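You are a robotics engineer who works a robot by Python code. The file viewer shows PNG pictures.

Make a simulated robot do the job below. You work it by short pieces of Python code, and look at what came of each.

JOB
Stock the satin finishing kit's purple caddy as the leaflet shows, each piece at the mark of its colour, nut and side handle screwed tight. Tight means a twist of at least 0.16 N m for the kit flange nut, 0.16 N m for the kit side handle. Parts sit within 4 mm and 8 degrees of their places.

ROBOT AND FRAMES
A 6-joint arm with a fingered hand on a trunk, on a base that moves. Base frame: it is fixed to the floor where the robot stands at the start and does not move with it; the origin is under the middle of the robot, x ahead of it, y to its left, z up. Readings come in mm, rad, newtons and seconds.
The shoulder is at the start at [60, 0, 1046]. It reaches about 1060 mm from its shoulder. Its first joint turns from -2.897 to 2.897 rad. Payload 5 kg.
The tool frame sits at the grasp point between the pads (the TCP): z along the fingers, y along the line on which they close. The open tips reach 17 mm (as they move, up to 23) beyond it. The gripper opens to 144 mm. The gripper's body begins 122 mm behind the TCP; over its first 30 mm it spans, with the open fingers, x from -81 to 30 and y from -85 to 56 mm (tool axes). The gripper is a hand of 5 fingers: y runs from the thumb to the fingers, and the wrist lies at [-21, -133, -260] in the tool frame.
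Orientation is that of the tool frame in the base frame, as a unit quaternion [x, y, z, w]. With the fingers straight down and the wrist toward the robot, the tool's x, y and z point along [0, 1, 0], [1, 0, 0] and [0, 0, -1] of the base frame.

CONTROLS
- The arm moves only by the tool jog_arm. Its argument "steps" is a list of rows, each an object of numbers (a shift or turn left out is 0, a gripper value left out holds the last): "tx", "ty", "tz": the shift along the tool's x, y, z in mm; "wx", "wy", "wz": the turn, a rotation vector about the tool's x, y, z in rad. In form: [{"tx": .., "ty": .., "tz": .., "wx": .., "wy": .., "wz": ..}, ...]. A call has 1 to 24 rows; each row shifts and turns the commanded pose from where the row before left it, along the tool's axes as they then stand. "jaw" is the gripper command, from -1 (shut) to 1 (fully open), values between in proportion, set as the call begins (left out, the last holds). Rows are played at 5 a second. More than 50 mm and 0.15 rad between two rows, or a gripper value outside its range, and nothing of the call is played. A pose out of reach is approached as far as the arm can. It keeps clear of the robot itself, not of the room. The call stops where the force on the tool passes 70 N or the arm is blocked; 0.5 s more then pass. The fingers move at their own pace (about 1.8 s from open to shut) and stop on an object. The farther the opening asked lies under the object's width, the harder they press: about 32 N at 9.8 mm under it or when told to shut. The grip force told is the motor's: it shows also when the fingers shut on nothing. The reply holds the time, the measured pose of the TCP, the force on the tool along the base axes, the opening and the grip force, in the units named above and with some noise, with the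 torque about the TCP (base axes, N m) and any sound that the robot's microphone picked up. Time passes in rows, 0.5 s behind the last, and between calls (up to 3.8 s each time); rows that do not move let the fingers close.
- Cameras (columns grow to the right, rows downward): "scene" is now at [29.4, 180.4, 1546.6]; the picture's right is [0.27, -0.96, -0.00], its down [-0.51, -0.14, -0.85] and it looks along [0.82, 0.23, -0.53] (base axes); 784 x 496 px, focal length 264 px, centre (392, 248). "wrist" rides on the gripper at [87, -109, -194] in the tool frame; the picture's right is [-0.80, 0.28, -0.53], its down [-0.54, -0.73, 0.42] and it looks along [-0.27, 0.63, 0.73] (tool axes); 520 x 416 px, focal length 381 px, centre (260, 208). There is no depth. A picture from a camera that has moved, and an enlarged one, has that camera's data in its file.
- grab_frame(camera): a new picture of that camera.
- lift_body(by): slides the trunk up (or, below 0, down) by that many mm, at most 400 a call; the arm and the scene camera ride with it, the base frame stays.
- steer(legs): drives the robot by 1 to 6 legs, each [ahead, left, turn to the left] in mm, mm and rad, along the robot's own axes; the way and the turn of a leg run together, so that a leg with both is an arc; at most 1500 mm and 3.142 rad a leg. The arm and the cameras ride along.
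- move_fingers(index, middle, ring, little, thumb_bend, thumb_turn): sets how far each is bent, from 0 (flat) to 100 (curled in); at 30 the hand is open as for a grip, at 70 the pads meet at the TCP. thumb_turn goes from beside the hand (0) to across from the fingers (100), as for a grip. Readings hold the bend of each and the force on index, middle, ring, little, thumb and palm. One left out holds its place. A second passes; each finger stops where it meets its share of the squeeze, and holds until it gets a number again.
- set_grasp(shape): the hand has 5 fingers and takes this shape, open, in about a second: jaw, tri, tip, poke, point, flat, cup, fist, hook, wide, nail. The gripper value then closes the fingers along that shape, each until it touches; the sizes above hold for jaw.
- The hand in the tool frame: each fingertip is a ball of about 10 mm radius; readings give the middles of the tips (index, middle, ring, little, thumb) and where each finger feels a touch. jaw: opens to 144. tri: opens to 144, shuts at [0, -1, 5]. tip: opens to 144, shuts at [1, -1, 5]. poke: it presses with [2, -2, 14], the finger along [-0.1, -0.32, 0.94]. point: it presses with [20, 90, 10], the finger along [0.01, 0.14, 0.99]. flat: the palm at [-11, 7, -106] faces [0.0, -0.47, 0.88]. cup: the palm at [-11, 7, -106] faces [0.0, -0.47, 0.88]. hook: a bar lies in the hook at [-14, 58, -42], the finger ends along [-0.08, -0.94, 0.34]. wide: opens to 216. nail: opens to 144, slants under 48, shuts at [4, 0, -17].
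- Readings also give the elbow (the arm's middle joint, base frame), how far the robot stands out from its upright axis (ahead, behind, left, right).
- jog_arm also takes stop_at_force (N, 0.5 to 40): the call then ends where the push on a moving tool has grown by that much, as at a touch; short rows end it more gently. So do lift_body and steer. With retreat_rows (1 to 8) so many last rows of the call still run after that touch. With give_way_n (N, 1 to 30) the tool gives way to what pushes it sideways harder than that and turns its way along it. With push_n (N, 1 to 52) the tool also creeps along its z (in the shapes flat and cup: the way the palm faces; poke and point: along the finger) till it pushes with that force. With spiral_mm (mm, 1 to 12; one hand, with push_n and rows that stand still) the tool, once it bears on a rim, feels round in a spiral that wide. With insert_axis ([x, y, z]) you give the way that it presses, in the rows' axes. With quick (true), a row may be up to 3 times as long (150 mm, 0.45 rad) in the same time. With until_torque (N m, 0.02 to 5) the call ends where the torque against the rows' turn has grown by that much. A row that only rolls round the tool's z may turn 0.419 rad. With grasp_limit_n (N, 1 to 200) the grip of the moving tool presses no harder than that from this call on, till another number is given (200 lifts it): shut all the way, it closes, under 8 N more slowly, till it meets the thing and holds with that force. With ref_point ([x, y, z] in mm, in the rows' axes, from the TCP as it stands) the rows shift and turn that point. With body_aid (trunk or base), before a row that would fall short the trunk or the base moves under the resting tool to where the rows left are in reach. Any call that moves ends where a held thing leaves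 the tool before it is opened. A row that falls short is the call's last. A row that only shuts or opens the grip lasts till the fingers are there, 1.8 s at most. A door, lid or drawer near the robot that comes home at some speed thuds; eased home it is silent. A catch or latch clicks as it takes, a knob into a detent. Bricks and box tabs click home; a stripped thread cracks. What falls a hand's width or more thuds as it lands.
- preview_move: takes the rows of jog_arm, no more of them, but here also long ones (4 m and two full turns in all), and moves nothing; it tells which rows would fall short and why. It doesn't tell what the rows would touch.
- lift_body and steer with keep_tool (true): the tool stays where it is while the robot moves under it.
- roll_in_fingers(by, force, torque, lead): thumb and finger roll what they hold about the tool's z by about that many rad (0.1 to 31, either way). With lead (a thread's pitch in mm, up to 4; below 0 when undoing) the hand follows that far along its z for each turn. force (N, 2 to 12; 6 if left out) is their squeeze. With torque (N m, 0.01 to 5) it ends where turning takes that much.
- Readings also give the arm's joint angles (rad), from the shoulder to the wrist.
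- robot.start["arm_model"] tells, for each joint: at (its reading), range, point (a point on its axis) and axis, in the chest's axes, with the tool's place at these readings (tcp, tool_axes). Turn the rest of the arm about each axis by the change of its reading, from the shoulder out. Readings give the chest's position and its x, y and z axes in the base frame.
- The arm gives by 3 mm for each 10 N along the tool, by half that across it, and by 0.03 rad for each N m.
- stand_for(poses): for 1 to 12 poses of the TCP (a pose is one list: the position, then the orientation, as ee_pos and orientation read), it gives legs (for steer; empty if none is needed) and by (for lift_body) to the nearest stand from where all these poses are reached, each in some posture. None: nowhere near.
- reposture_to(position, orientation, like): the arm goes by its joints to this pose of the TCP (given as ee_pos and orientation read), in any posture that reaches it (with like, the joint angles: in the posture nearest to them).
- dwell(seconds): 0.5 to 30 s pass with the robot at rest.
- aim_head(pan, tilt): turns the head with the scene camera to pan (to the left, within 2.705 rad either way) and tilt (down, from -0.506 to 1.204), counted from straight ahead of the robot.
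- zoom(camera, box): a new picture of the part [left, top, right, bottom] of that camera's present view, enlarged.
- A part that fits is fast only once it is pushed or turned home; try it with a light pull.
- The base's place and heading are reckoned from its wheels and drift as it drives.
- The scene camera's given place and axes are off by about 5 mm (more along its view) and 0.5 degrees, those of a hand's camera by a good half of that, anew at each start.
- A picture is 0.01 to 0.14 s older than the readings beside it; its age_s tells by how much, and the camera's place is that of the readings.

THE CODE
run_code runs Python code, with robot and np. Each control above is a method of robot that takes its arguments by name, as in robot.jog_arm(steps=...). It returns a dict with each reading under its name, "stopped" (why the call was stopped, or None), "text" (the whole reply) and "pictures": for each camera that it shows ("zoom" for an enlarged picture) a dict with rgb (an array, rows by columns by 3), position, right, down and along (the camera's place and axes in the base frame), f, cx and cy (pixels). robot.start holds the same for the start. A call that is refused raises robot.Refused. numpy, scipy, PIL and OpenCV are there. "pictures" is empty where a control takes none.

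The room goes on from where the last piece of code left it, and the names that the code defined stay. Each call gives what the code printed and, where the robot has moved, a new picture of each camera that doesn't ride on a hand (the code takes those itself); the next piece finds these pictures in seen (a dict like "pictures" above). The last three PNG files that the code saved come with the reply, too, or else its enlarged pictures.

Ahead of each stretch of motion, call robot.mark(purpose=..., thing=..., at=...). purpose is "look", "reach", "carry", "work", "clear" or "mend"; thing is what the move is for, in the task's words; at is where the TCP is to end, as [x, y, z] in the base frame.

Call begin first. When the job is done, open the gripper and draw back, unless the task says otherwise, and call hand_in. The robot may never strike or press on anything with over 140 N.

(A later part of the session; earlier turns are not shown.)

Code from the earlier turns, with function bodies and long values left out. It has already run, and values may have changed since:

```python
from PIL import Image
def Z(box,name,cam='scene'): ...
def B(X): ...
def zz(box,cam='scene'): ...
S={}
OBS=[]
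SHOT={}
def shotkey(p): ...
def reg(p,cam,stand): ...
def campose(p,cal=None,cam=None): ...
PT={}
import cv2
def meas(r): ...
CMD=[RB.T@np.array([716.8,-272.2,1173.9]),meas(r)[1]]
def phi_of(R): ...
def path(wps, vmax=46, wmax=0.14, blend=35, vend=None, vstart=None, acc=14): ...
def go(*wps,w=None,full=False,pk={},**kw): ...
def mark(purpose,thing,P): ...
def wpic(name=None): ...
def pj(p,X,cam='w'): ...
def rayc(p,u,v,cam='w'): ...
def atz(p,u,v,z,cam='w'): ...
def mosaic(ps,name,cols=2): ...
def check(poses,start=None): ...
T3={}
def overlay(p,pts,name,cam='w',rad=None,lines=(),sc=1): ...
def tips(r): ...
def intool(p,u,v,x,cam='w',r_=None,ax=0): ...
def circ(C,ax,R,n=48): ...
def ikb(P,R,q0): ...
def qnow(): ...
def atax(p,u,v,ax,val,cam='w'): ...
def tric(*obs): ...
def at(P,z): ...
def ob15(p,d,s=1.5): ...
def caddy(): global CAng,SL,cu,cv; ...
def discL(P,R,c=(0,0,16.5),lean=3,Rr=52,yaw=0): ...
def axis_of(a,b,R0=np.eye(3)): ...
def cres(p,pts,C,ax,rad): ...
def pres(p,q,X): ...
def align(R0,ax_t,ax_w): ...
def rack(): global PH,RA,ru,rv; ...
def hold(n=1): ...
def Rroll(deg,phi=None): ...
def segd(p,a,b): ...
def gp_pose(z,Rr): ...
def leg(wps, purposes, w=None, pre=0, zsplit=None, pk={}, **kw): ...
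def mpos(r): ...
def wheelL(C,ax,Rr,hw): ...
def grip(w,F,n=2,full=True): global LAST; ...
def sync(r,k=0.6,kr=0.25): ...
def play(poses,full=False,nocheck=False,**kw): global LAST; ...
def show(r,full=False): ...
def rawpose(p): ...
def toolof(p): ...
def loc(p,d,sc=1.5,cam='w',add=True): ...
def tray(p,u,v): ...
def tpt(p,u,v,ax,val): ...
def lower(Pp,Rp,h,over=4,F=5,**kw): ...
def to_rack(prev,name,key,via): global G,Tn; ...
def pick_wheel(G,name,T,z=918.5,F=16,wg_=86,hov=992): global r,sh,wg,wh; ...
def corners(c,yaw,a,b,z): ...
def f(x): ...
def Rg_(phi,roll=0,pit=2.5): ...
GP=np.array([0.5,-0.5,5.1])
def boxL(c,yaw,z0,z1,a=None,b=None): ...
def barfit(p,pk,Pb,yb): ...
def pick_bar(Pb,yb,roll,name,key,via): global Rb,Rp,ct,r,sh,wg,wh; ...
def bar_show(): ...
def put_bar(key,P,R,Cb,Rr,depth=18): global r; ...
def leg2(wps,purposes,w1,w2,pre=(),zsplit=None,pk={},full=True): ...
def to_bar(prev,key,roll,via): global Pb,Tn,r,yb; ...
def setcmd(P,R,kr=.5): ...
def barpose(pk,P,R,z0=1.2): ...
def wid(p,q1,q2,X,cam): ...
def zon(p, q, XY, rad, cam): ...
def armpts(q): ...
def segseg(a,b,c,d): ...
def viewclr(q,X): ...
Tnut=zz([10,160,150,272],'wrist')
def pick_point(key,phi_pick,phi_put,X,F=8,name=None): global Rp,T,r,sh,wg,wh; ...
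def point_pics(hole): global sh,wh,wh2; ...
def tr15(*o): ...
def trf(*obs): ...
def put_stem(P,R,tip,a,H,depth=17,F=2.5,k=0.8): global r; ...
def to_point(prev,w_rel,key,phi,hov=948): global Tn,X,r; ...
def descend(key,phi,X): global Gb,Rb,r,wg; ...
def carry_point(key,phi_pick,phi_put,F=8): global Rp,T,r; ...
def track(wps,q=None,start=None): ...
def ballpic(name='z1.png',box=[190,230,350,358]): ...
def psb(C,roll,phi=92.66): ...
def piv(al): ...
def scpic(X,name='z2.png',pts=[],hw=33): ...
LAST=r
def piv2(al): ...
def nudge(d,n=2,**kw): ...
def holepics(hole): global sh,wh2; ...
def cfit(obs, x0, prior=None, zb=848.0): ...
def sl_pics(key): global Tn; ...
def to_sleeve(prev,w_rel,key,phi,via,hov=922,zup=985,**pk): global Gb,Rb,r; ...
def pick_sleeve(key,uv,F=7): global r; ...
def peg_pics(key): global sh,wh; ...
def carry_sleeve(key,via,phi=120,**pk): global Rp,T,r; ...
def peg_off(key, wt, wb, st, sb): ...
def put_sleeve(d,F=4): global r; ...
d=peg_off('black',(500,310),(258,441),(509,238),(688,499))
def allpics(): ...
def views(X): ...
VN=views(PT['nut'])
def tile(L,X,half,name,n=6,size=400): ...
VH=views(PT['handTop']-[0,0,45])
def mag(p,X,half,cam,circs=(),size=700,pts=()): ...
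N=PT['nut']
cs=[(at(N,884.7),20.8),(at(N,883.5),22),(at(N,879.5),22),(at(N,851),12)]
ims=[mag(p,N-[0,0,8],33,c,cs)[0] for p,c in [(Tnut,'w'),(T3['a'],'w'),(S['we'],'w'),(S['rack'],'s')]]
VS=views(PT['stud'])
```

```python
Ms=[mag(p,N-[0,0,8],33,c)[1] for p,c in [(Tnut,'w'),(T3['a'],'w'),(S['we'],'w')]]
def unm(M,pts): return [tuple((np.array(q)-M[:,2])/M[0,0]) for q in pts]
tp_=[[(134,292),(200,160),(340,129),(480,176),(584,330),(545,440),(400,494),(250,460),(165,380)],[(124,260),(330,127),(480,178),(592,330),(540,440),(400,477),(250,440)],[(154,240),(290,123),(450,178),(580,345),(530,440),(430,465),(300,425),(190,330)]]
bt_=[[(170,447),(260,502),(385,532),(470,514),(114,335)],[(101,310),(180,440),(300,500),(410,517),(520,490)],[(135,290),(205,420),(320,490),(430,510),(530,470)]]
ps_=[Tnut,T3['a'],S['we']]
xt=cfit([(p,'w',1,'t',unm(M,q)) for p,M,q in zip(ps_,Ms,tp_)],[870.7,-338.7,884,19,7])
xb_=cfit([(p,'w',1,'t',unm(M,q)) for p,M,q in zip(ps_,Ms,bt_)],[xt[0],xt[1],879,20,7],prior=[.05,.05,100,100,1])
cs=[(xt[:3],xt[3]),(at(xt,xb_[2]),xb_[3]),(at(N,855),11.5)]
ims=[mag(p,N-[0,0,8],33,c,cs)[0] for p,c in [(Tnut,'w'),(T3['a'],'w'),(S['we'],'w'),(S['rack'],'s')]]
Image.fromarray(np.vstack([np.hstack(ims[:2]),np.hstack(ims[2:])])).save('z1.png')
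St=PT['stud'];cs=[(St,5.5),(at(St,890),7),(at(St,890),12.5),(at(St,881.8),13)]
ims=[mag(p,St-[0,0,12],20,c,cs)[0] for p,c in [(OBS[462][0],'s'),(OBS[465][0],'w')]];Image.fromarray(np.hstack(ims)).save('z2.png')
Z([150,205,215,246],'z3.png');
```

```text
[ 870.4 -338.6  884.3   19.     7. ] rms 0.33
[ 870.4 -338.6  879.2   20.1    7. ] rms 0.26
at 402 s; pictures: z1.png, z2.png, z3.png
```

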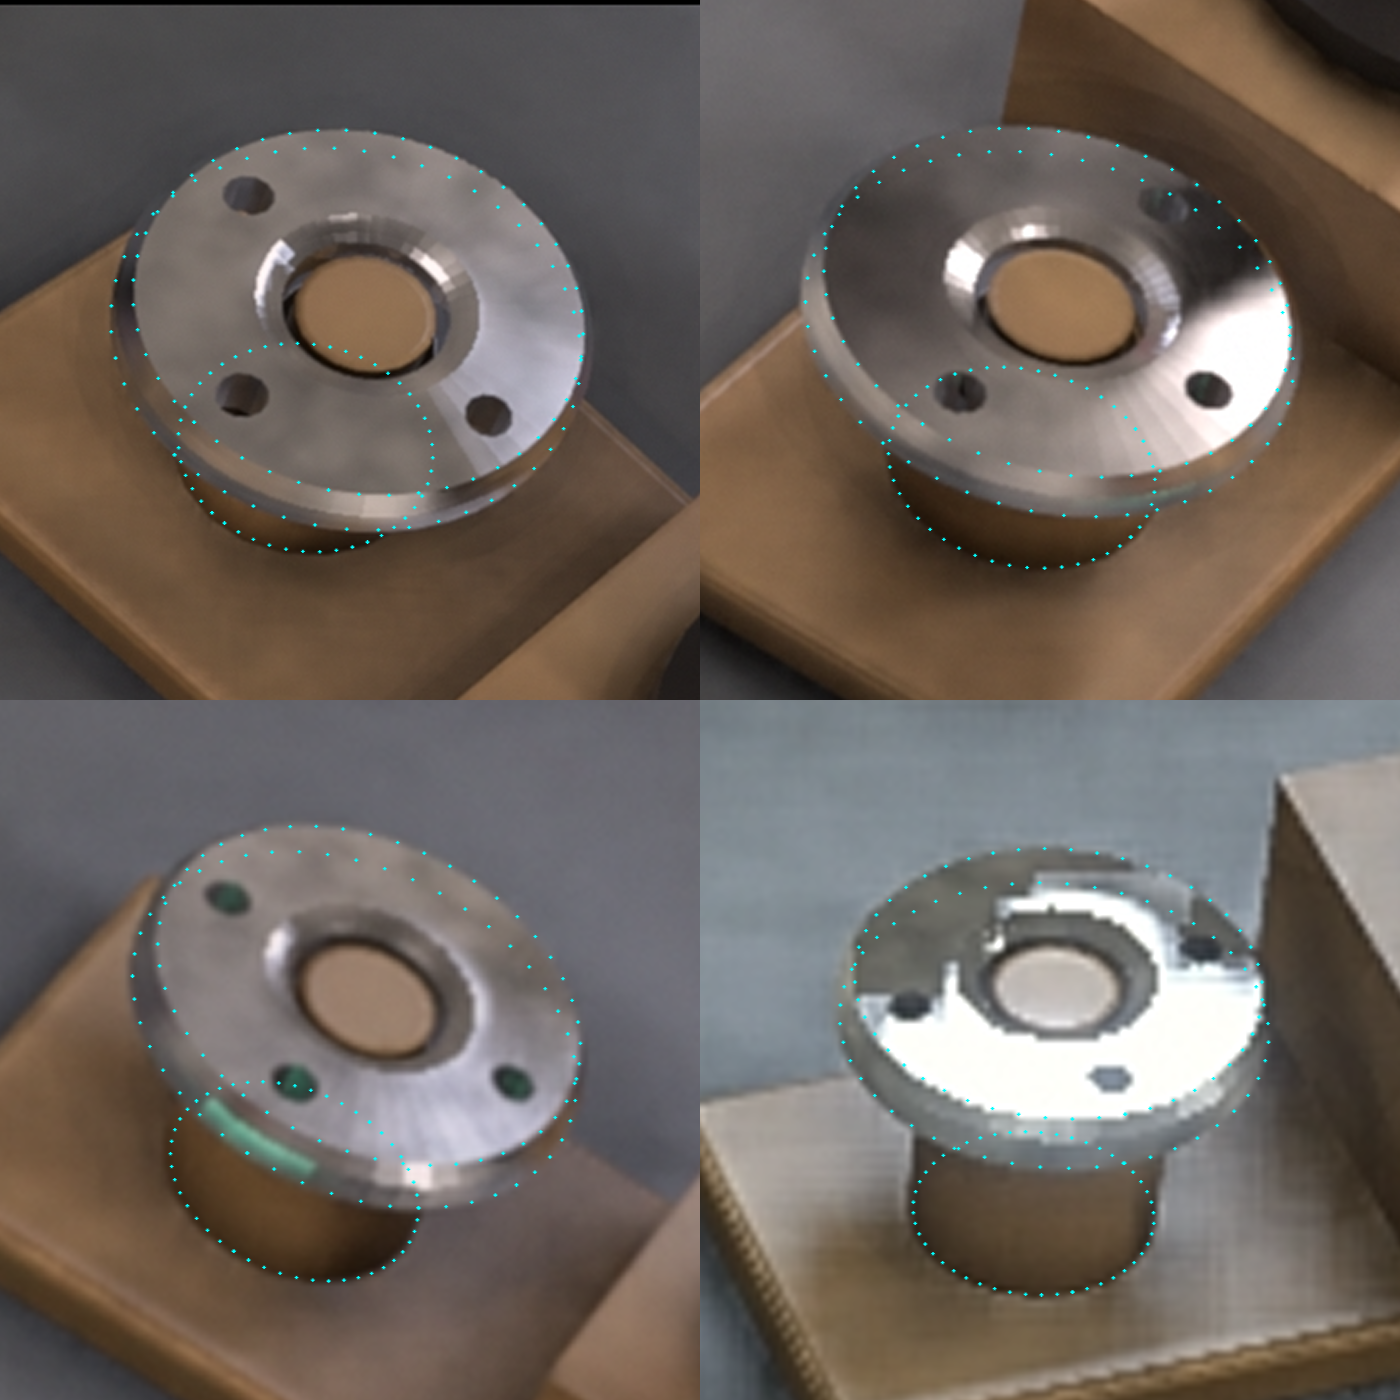

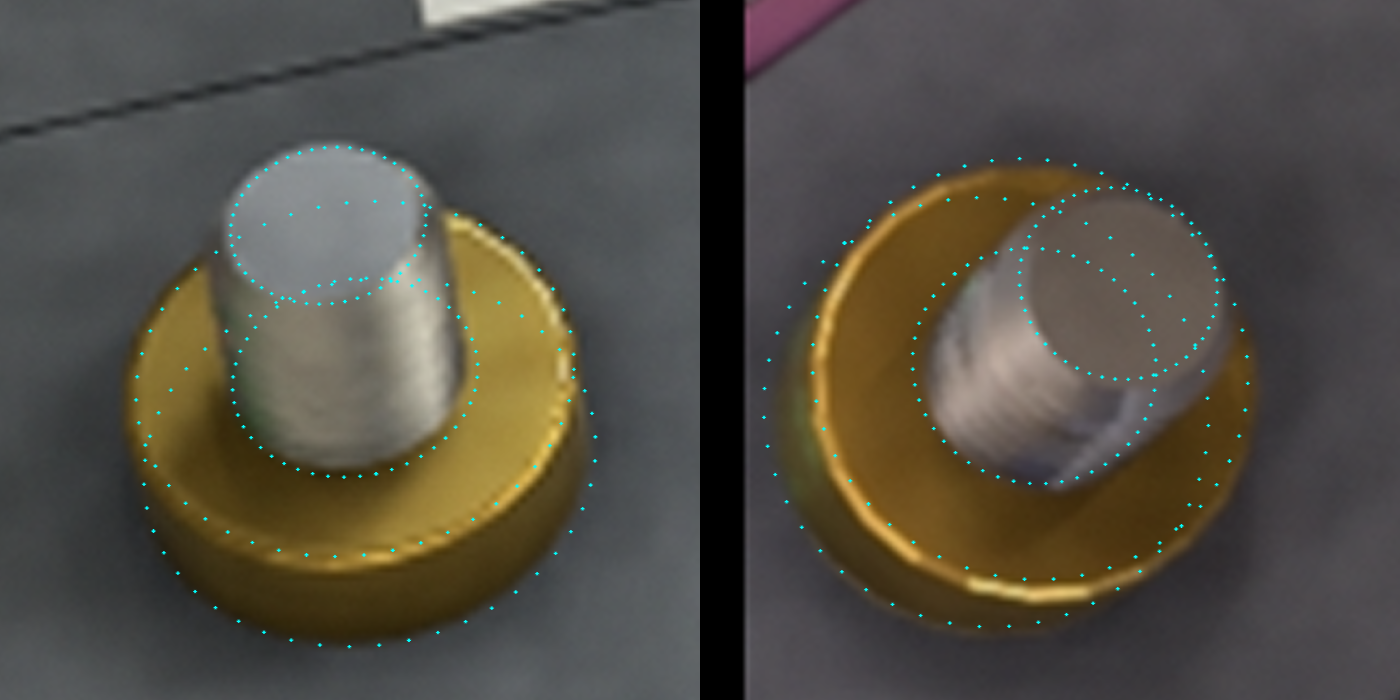

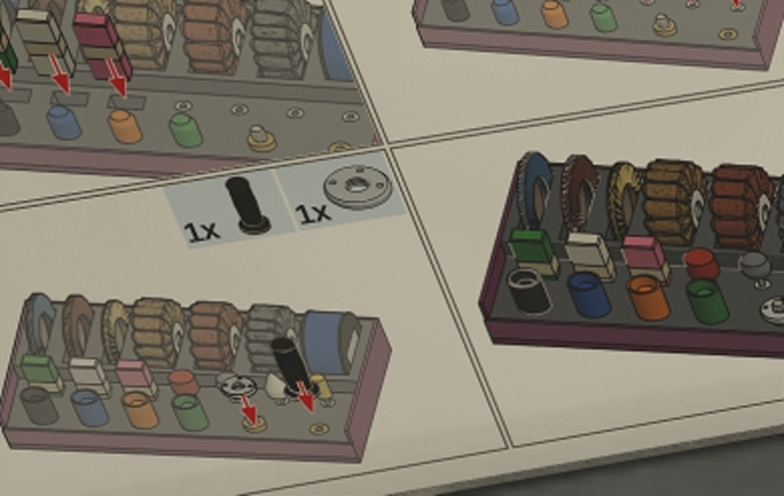

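```python
sync(LAST,.5)
NC=np.array([870.4,-338.6,881.4]);PT['nutTop']=np.array([870.4,-338.6,884.3])
Rb=Rg_(30,10);Gb=NC-Rb@GP;P0,R0=CMD[0].copy(),CMD[1].copy()
pre=[(P0+[0,0,.5],R0),(P0+[0,0,5],R0)]
r=leg2([(at(P0,984),R0),([725,-80,1020],Rg_(85,3)),([858,-325,1005],Rg_(34,9)),(at(Gb,955),Rb),(at(Gb,908),Rb)],[('clear','black sleeve',at(P0,984)),('reach','kit flange nut',Gb)],39,56,pre=pre,zsplit=970,pk=dict(blend=45,vstart=15))
def nutpics(C,extra=[]):
    global wn,sn
    c_=pj(wpic(),C);wn=zz([c_[0]-65,c_[1]-52,c_[0]+65,c_[1]+52],'wrist');reg(wn,'w',1)
    L=[circ(C+[0,0,2.9],[0,0,1],19),circ(C-[0,0,2.2],[0,0,1],20.1)]
    overlay(wn,[C+[0,0,2.2]]+extra,'z1.png',lines=L,sc=1.5)
    c2=pj(seen['scene'],C+[0,0,10],'s');sn=zz([c2[0]-33,c2[1]-21,c2[0]+33,c2[1]+21]);reg(sn,'s',1)
    overlay(sn,extra,'z2.png','s',lines=L,sc=1.5)
nutpics(NC,[PT[n] for n in ['nh1','nh2','nh3','blkFL','blkBL']]);print({n:(pj(wn,PT[n])*1.5).round().tolist() for n in ['nut','nh1','nh2','nh3','blkFL','blkBL']})
sG=Z([255,225,355,305],'z3.png')
```

```text
t 404.0 P [662.5 177.7 975.5] dP [ 1.2  2.4 -0.3] phi 124.5 dR [ 0.004 -0.001 -0.001] F [-0.6 -0.1  0.5] M [-0.03  0.02 -0.01] w 41.5 ff [0.1, 0.1, 0.1, 0.0, 0.1, 0.0] stop None
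t 408.3 P [ 872.7 -337.6  908.6] dP [2.3 0.6 0.6] phi 30.6 dR [ 0.    -0.003 -0.002] F [ 0.2 -0.1  0.3] M [ 0.01  0.02 -0.05] w 57.0 ff [0.0, 0.1, 0.1, 0.1, 0.0, 0.1] stop None
  tips [[0.7, 38.0, 4.4], [-11.9, -4.7, -67.7], [-35.3, -10.4, -79.1], [-51.3, -10.8, -87.9], [-0.1, -39.3, 4.0]] bend [54.0, 93.0, 95.0, 96.0, 53.0, 100.0] q [0.363, 0.405, 0.0, 1.749, 0.686, 0.668, -1.777] trunk 135.0
{'nut': [405.0, 308.0], 'nh1': [345.0, 189.0], 'nh2': [322.0, 378.0], 'nh3': [472.0, 426.0], 'blkFL': [385.0, 715.0], 'blkBL': [652.0, 442.0]}
at 408 s; pictures: scene, z1.png, z2.png, z3.png
```

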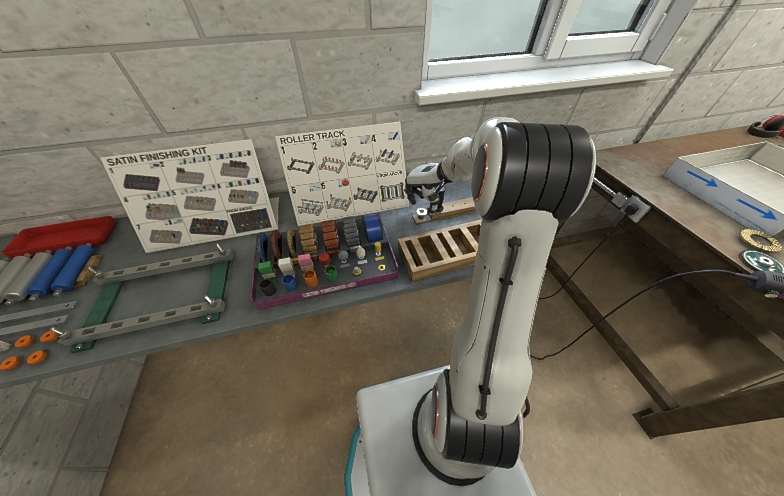

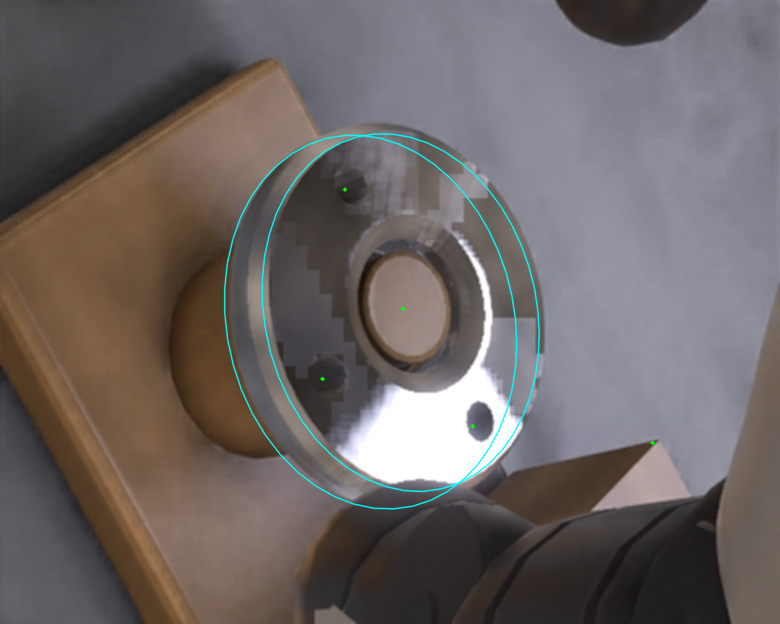

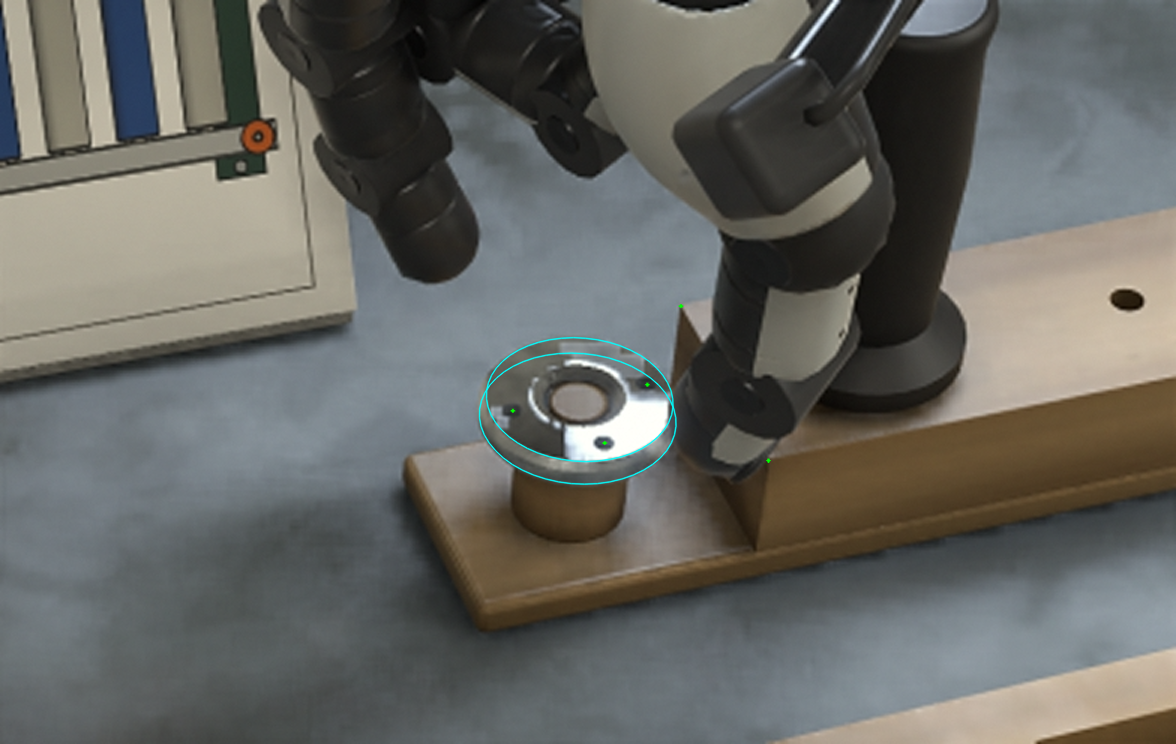

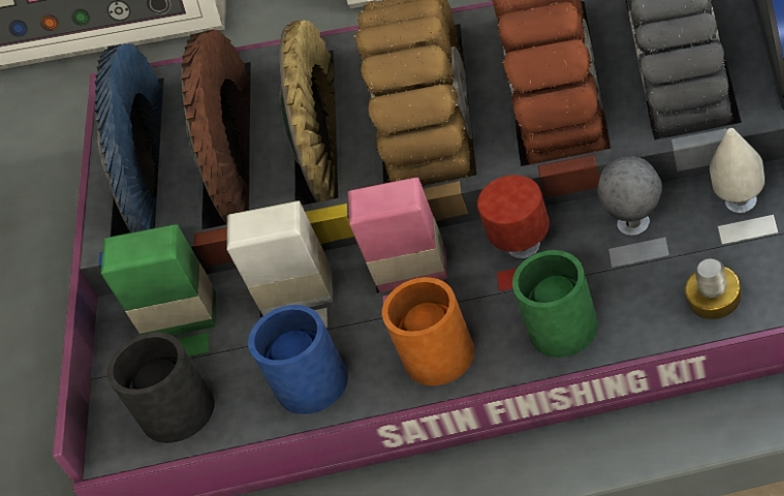

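```python
P,R=loc(wn,{'nh1':(350,185),'nh2':(327,374),'nh3':(479,421),'nut':(408,306),'blkBL':(658,440)})
it=P+R@np.array([0.3,38.5,5]);print('index pred in scene',pj(sn,it,'s')*1.5)
setcmd(P,R)
r=go((Gb,Rb),stop_at_force=3,pk=dict(vmax=6,vstart=4,vend=2,acc=3,wmax=.03),full=True)
def rimpics(C):
    global wn,sn
    wn=zz([185,215,335,335],'wrist');reg(wn,'w',1);P,R=toolof(wn);c_=P+R@GP
    tp=[P+R@np.array(LAST['fingertips'][i]) for i in (0,4)]
    overlay(wn,[c_+[0,0,2.2]]+tp,'z1.png',lines=[circ(c_+[0,0,2.9],[0,0,1],19),circ(c_-[0,0,2.2],[0,0,1],20.1)],sc=1.5)
    c2=pj(seen['scene'],C+[0,0,5],'s');sn=zz([c2[0]-33,c2[1]-21,c2[0]+33,c2[1]+21]);reg(sn,'s',1);o=campose(sn,cam='s')[1]
    tn=[C+R@(np.array(LAST['fingertips'][i])-GP) for i in (0,4)]
    overlay(sn,tn,'z2.png','s',lines=[circ(t,t-o,10) for t in tn],sc=1.5);print('pinch-C',(c_-C).round(1),'tips z',[round(t[2]-C[2],1) for t in tn])
rimpics(NC)
```

```text
loc shift [-0.4656  0.4426  0.2208  0.     -0.0004  0.0001] res 1.0
tool [ 874.8 -337.2  907. ] vs CMD [ 3.   0.6 -1.4] [ 0.0006 -0.0014 -0.0024]
index pred in scene [431.62040623 225.19731411]
t 409.8 P [ 867.5 -339.5  888. ] dP [-3.  -1.4  1.5] phi 30.6 dR [ 0.    -0.003 -0.002] F [-0.7 -0.2 -0.3] M [0.01 0.02 0.  ] w 57.0 ff [0.0, 0.0, 0.0, 0.0, 0.0, 0.1] stop None
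  tips [[0.7, 38.0, 4.4], [-11.9, -4.7, -67.7], [-35.3, -10.4, -79.1], [-51.3, -10.8, -87.9], [-0.1, -39.3, 4.0]] bend [54.0, 93.0, 95.0, 96.0, 53.0, 100.0] q [0.37, 0.419, 0.0, 1.78, 0.754, 0.639, -1.841] trunk 135.0
pinch-C [-2.5  0.7  1.5] tips z [np.float64(2.3), np.float64(-0.4)]
at 410 s; pictures: scene, z1.png, z2.png
```

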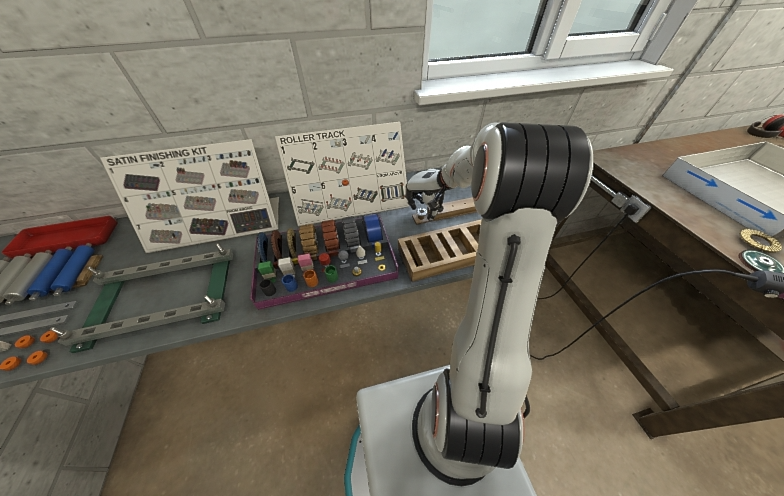

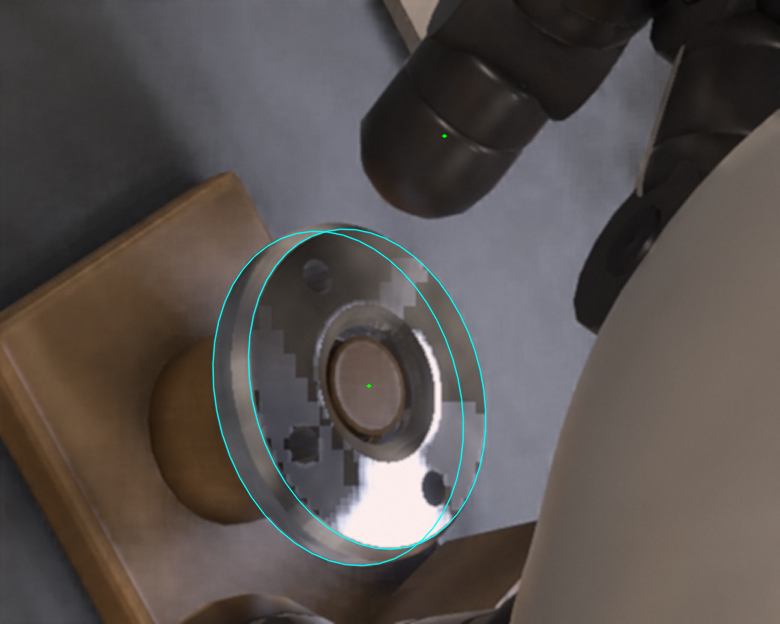

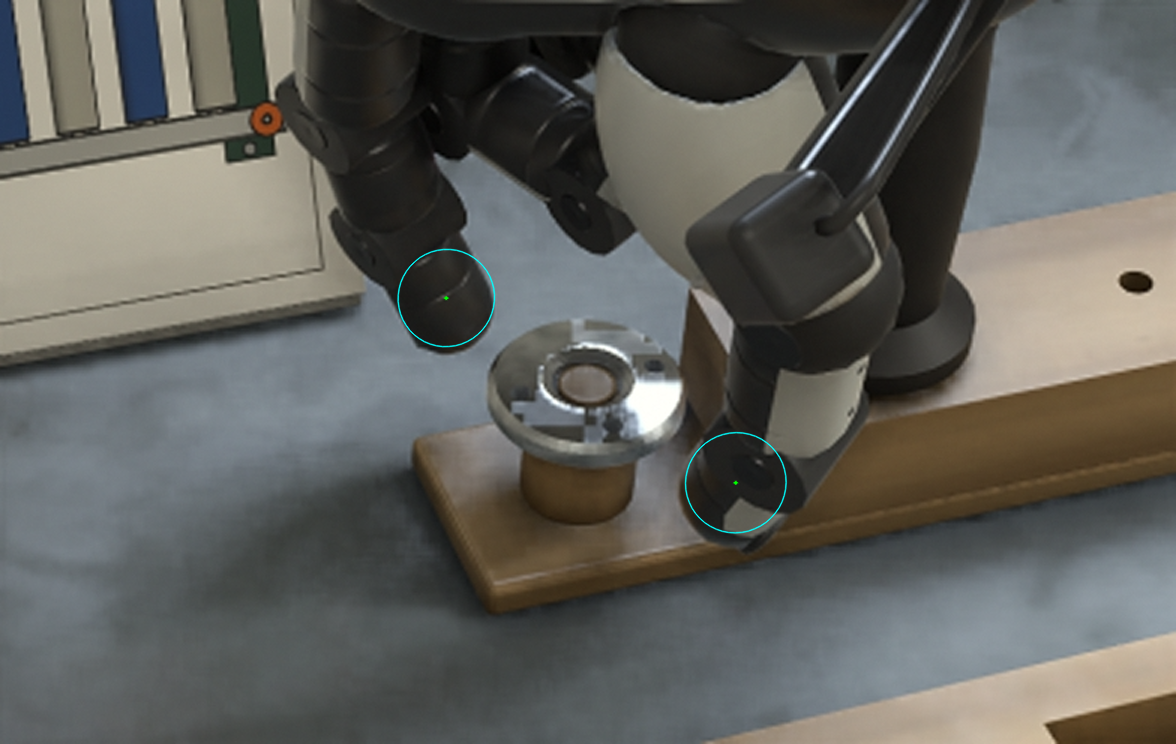

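```python
r=grip(27,7,n=3);rimpics(NC)
P,R=meas(r);print([(R@(np.array(t)-GP)).round(1) for t in r['touch'] if t is not None] if 'touch' in r else r.keys())
```

```text
t 411.5 P [ 867.3 -339.9  887.6] dP [-3.1 -1.7  1.1] phi 30.6 dR [ 0.    -0.003 -0.002] F [-0.5 -0.4  0.3] M [ 0.    0.01 -0.01] w 38.1 ff [5.1, 0.1, 0.0, 0.0, 5.2, 0.0] stop None
   ['mean force: [-0.01, 0.13, 0.26]', 'touch: [[0.9, 20.2, 4.4], -, -, -, [0.4, -21.1, 4.3]]']
  tips [[0.0, 27.9, 6.4], [-12.3, -5.2, -80.7], [-34.8, -7.7, -91.3], [-52.6, -7.6, -99.3], [-0.5, -30.5, 3.9]] bend [60.0, 100.0, 100.0, 100.0, 59.0, 100.0] q [0.37, 0.421, 0.0, 1.78, 0.754, 0.639, -1.843] trunk 135.0
pinch-C [-2.5  0.5  1.1] tips z [np.float64(-0.0), np.float64(0.1)]
[array([17.5, 10.9,  1.5]), array([-17.8, -10.4,  -0.1])]
at 412 s; pictures: scene, z1.png, z2.png
```

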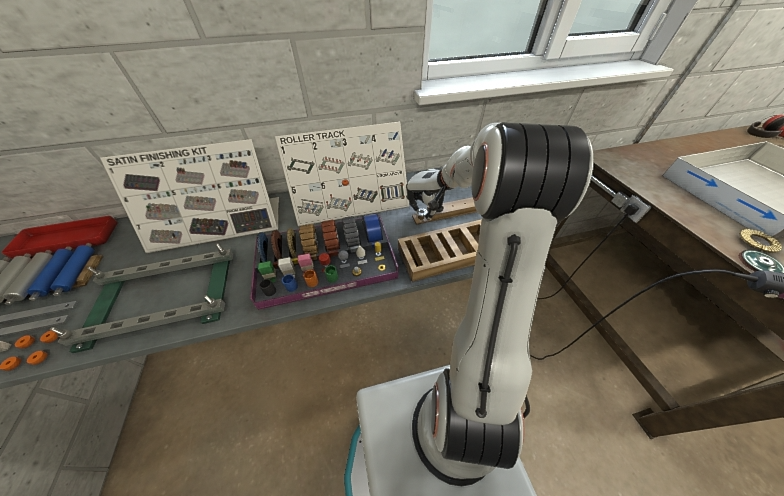

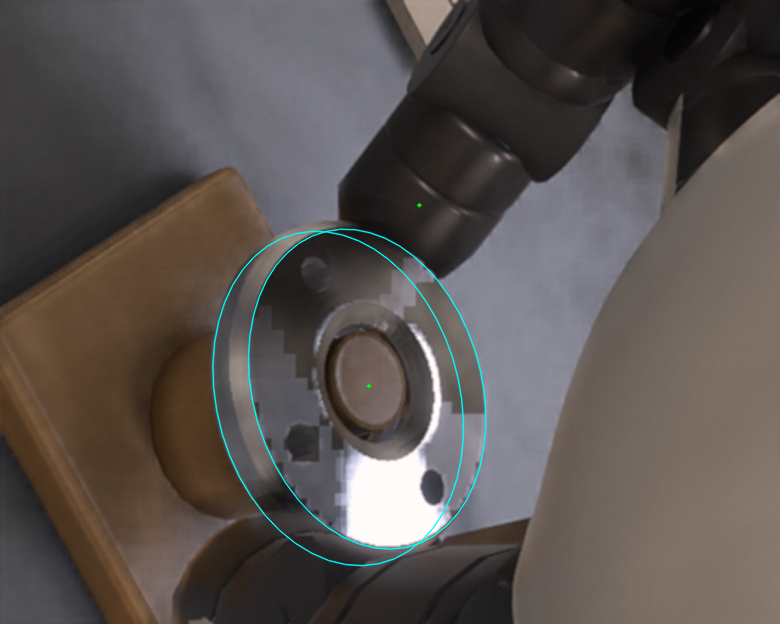

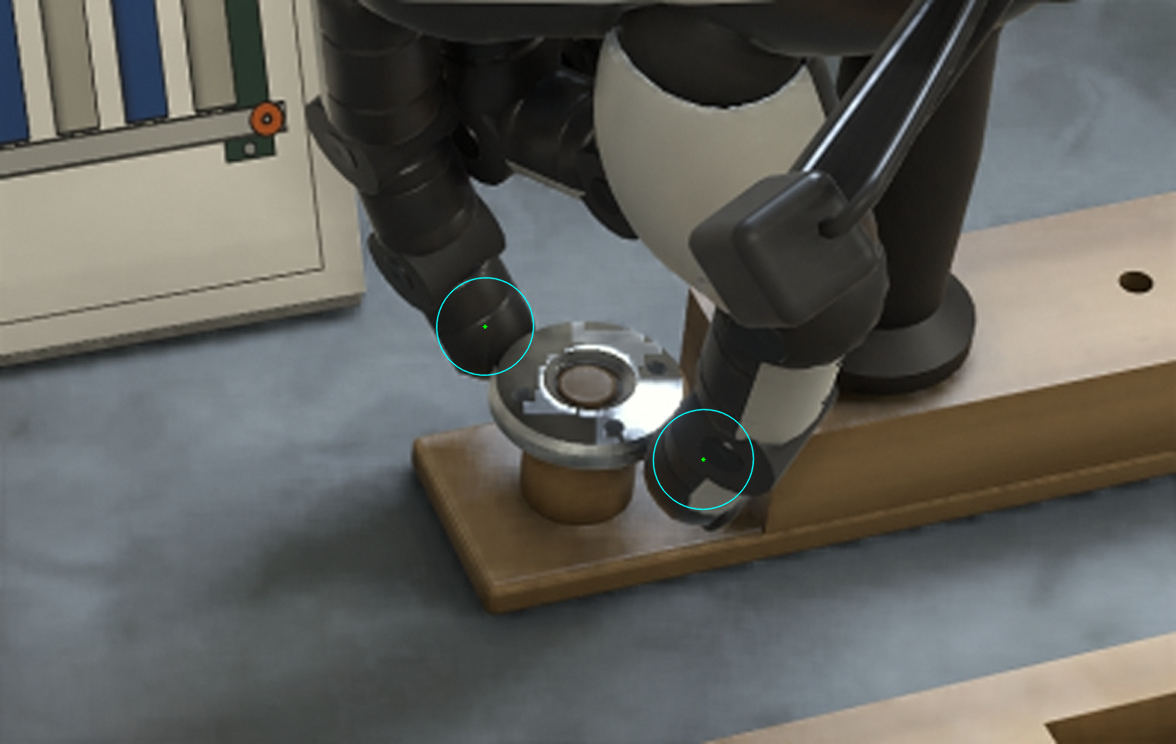

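```python
sync(r,.3);P0=CMD[0].copy();PT['stud']=np.array([663.9,-66.0,904.6])
Rp=Rg_(122,10);CS=at(PT['stud'],912);T=CS-Rp@GP
ps=[(P0+[0,0,z],Rb) for z in (1.5,4,8)];st=(CMD[0].copy(),CMD[1].copy());CMD[:]=ps[-1]
ps+=path([(P0+[-3,3,75],Rb),([810,-285,1002],Rg_(48,10)),([690,-130,1000],Rg_(102,10)),(at(T,975),Rp),(T,Rp)],blend=42,vstart=6,vend=5,acc=10,wmax=.13);CMD[:]=st
mark('carry','kit flange nut',T-[0,0,8]);r=play(ps,full=True);sync(r)
def studpics(C):
    global wn,sn
    wn=zz([165,215,335,351],'wrist');reg(wn,'w',1);P,R=toolof(wn);c_=P+R@GP
    overlay(wn,[c_+[0,0,2.9],PT['stud']],'z1.png',lines=[circ(c_+[0,0,2.9],[0,0,1],19),circ(at(PT['stud'],881.8),[0,0,1],12.8)],sc=1.5)
    c2=pj(seen['scene'],C,'s');sn=zz([c2[0]-33,c2[1]-21,c2[0]+33,c2[1]+21]);reg(sn,'s',1)
    overlay(sn,[c_+[0,0,2.9],PT['stud']],'z2.png','s',lines=[circ(c_+[0,0,2.9],[0,0,1],19),circ(at(PT['stud'],881.8),[0,0,1],12.8)],sc=1.5);print('pinch-stud',(c_-PT['stud']).round(1))
studpics(CS)
```

```text
t 416.6 P [661.1 -66.3 918.8] dP [-2.3 -0.3  1.7] phi 122.6 dR [-0.003  0.002 -0.002] F [-0.  -0.3 -0.6] M [-0.02  0.02 -0.03] w 37.6 ff [5.0, 0.1, 0.0, 0.1, 5.1, 0.0] stop None
   ['touch: [[0.6, 19.4, 5.1], -, -, -, [0.2, -20.6, 4.4]]']
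  tips [[0.0, 27.2, 6.7], [-11.8, -3.0, -83.6], [-35.9, -7.4, -92.1], [-52.1, -7.9, -99.5], [-0.5, -30.5, 3.9]] bend [60.0, 100.0, 100.0, 100.0, 59.0, 100.0] q [0.007, 0.258, 0.0, 1.927, 0.209, 1.578, -2.974] trunk 135.0
pinch-stud [1.  2.1 8.8]
at 417 s; pictures: scene, z1.png, z2.png
```

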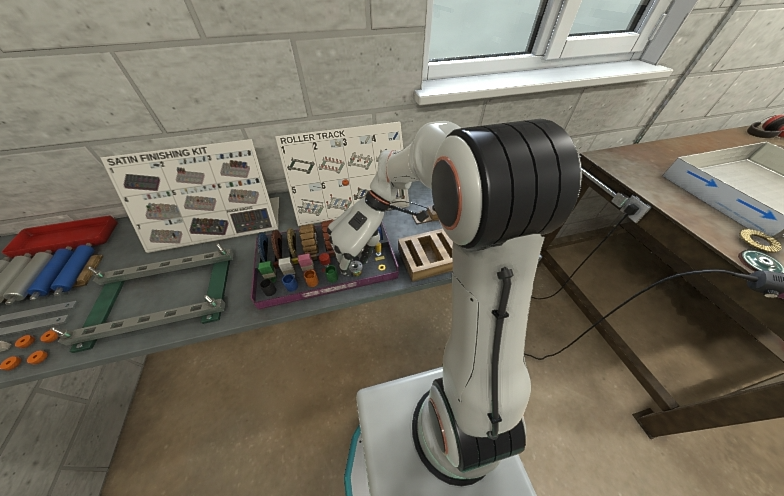

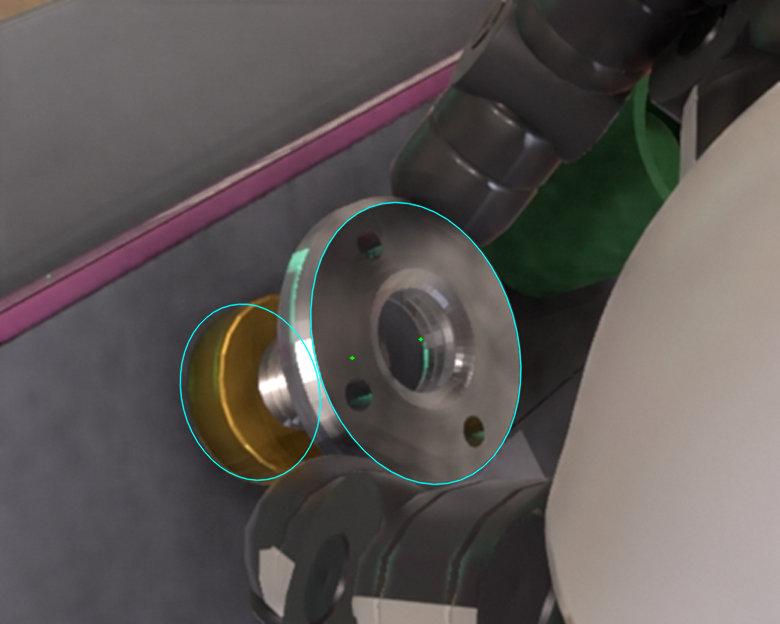

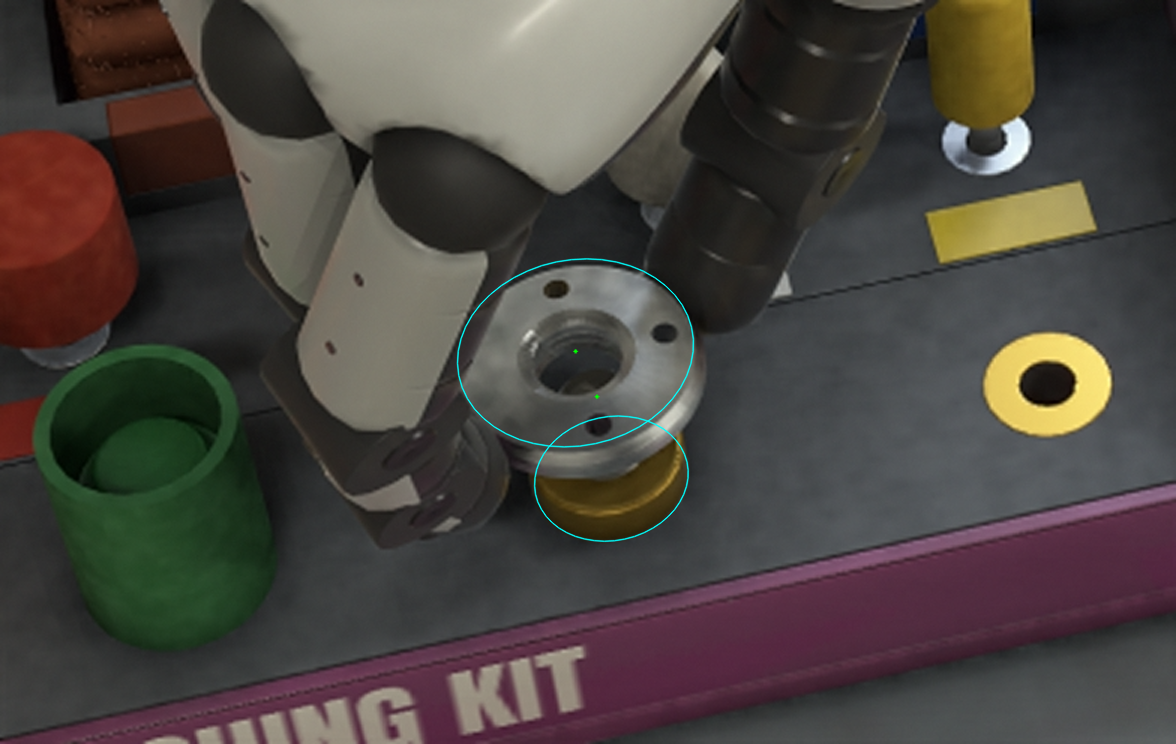

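```python
top=trf((wn,422,338),(sn,576,352));base=trf((wn,255,396),(sn,606,478))
hs=[trf((wn,370,246),(sn,598,425)),trf((wn,359,395),(sn,664,333)),trf((wn,474,431),(sn,556,289))]
nn=np.cross(hs[1]-hs[0],hs[2]-hs[0]);nn/=np.linalg.norm(nn);print('normal',nn.round(3),'mid',((hs[0]+hs[2])/2).round(1))
d=base-top;print(d.round(1))
P0,R0=CMD[0].copy(),CMD[1].copy();lat=np.array([d[0],d[1],0])
ps=[(P0+lat*.6-[0,0,1],R0),(P0+lat-[0,0,2.5],R0)]+[(P0+lat-[0,0,z],R0) for z in np.arange(3.5,15,1.)]
r=play(ps,stop_at_force=2,full=True);print('went',(CMD[0]-P0).round(1));studpics(CS-[0,0,6])
```

```text
tri [664.69 -63.94 916.49] [0.2, 0.2]
  tri [665.01 -65.15 880.6 ] [0.11, 0.11]
  tri [650.21 -64.76 915.92] [0.57, 0.57]
  tri [665.65 -78.25 915.95] [0.54, 0.54]
  tri [679.01 -62.82 916.02] [0.5, 0.5]
normal [-0.003 -0.002  1.   ] mid [664.6 -63.8 916. ]
[  0.3  -1.2 -35.9]
t 418.6 P [661.  -66.5 911.7] dP [-1.3  0.9  8.1] phi 122.6 dR [-0.    -0.002 -0.002] F [ 2.3 -1.   0.5] M [-0.02  0.01 -0.03] w 39.3 ff [4.6, 0.1, 0.1, 0.0, 5.9, 0.0] stop stopped in row 8: the force on the tool changed by as much as was asked; the commanded pose now lies on the row's line, as far along as the tool got
   ['touch: [[1.8, 19.5, 4.4], -, -, -, [-1.5, -20.6, 4.4]]']
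  tips [[1.0, 26.6, 5.9], [-11.8, -3.0, -83.6], [-36.2, -6.2, -93.4], [-52.1, -7.9, -99.5], [-0.5, -30.5, 3.9]] bend [60.0, 100.0, 100.0, 100.0, 59.0, 100.0] q [0.009, 0.265, 0.0, 1.936, 0.216, 1.564, -2.979] trunk 135.0
went [ 0.3 -1.2 -6.4]
pinch-stud [-0.6  0.6  2.2]
at 419 s; pictures: scene, z1.png, z2.png
```

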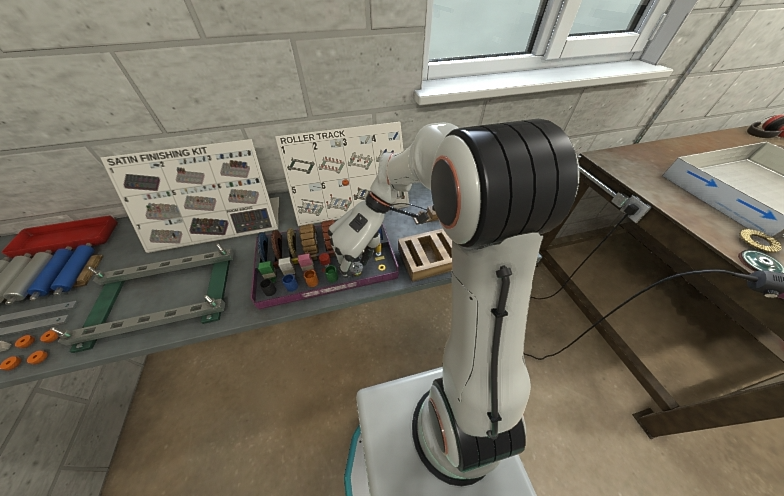

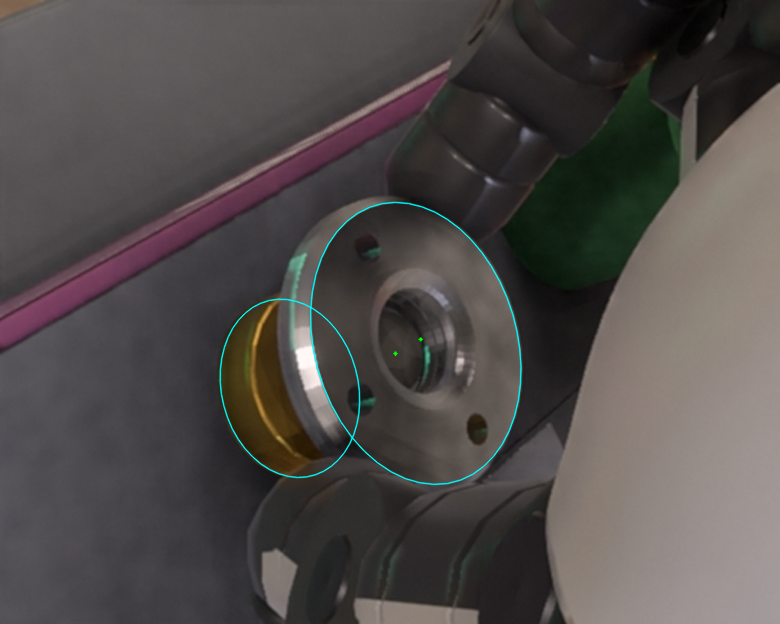

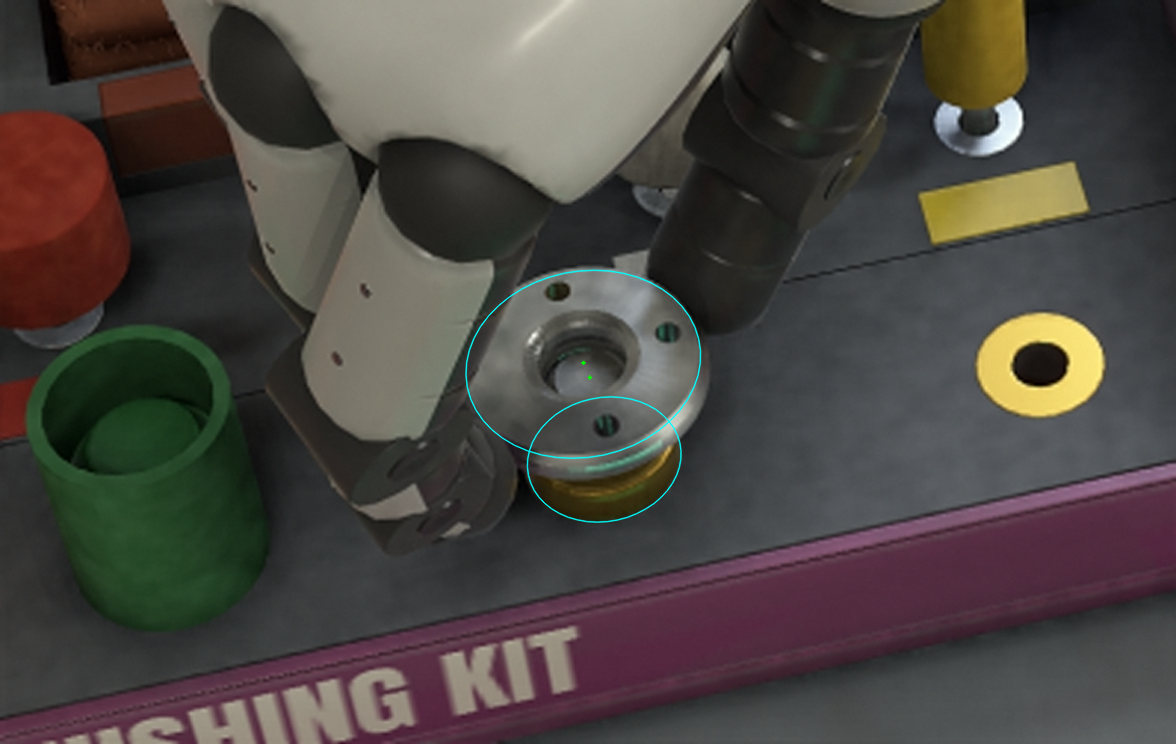

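```python
P0,R0=CMD[0].copy(),CMD[1].copy();lat=np.array([.6,-.25,0])
ps=[(P0+lat-[0,0,z],R0) for z in np.arange(.3,8,.7)]
r=play(ps,stop_at_force=2.5,full=True);print('went',(CMD[0]-P0).round(1))
r=robot.dwell(seconds=.5);show(r);print(B(r['mean force']) if 'mean force' in r else '');studpics(CS-[0,0,8])
```

```text
t 421.4 P [661.6 -66.2 906.1] dP [-1.3  1.5  2.4] phi 122.6 dR [-0.001 -0.    -0.002] F [-0.5 -2.  -3.5] M [ 0.    0.   -0.05] w 38.7 ff [3.9, 0.1, 0.0, 0.1, 6.1, 0.1] stop stopped in row 12: the force on the tool changed by as much as was asked; the commanded pose now lies on the row's line, as far along as the tool got
   ['touch: [[1.7, 18.9, 4.4], -, -, -, [0.6, -20.6, 3.7]]']
  tips [[-0.2, 26.7, 4.9], [-11.8, -3.0, -83.6], [-36.2, -6.2, -93.4], [-52.1, -7.9, -99.5], [-0.5, -30.5, 3.9]] bend [60.0, 100.0, 100.0, 100.0, 59.0, 100.0] q [0.009, 0.276, 0.0, 1.937, 0.223, 1.55, -2.981] trunk 135.0
went [ 0.6 -0.2 -5.6]
t 422.0 P [662.4 -66.1 906.5] dP [-0.5  1.6  0.4] phi 122.6 dR [-0.001 -0.    -0.002] F [-0.  -1.8 -1. ] M [ 0.    0.   -0.02] w 38.7 ff [4.0, 0.1, 0.1, 0.0, 5.9, 0.1] stop None
   ['mean force: [0.39, -1.94, -0.93]', 'touch: [[2.0, 19.0, 4.5], -, -, -, [0.2, -21.3, 4.0]]']
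[-0.4 -1.9 -0.9]
pinch-stud [-0.3  0.3 -1.8]
at 422 s; pictures: scene, z1.png, z2.png
```

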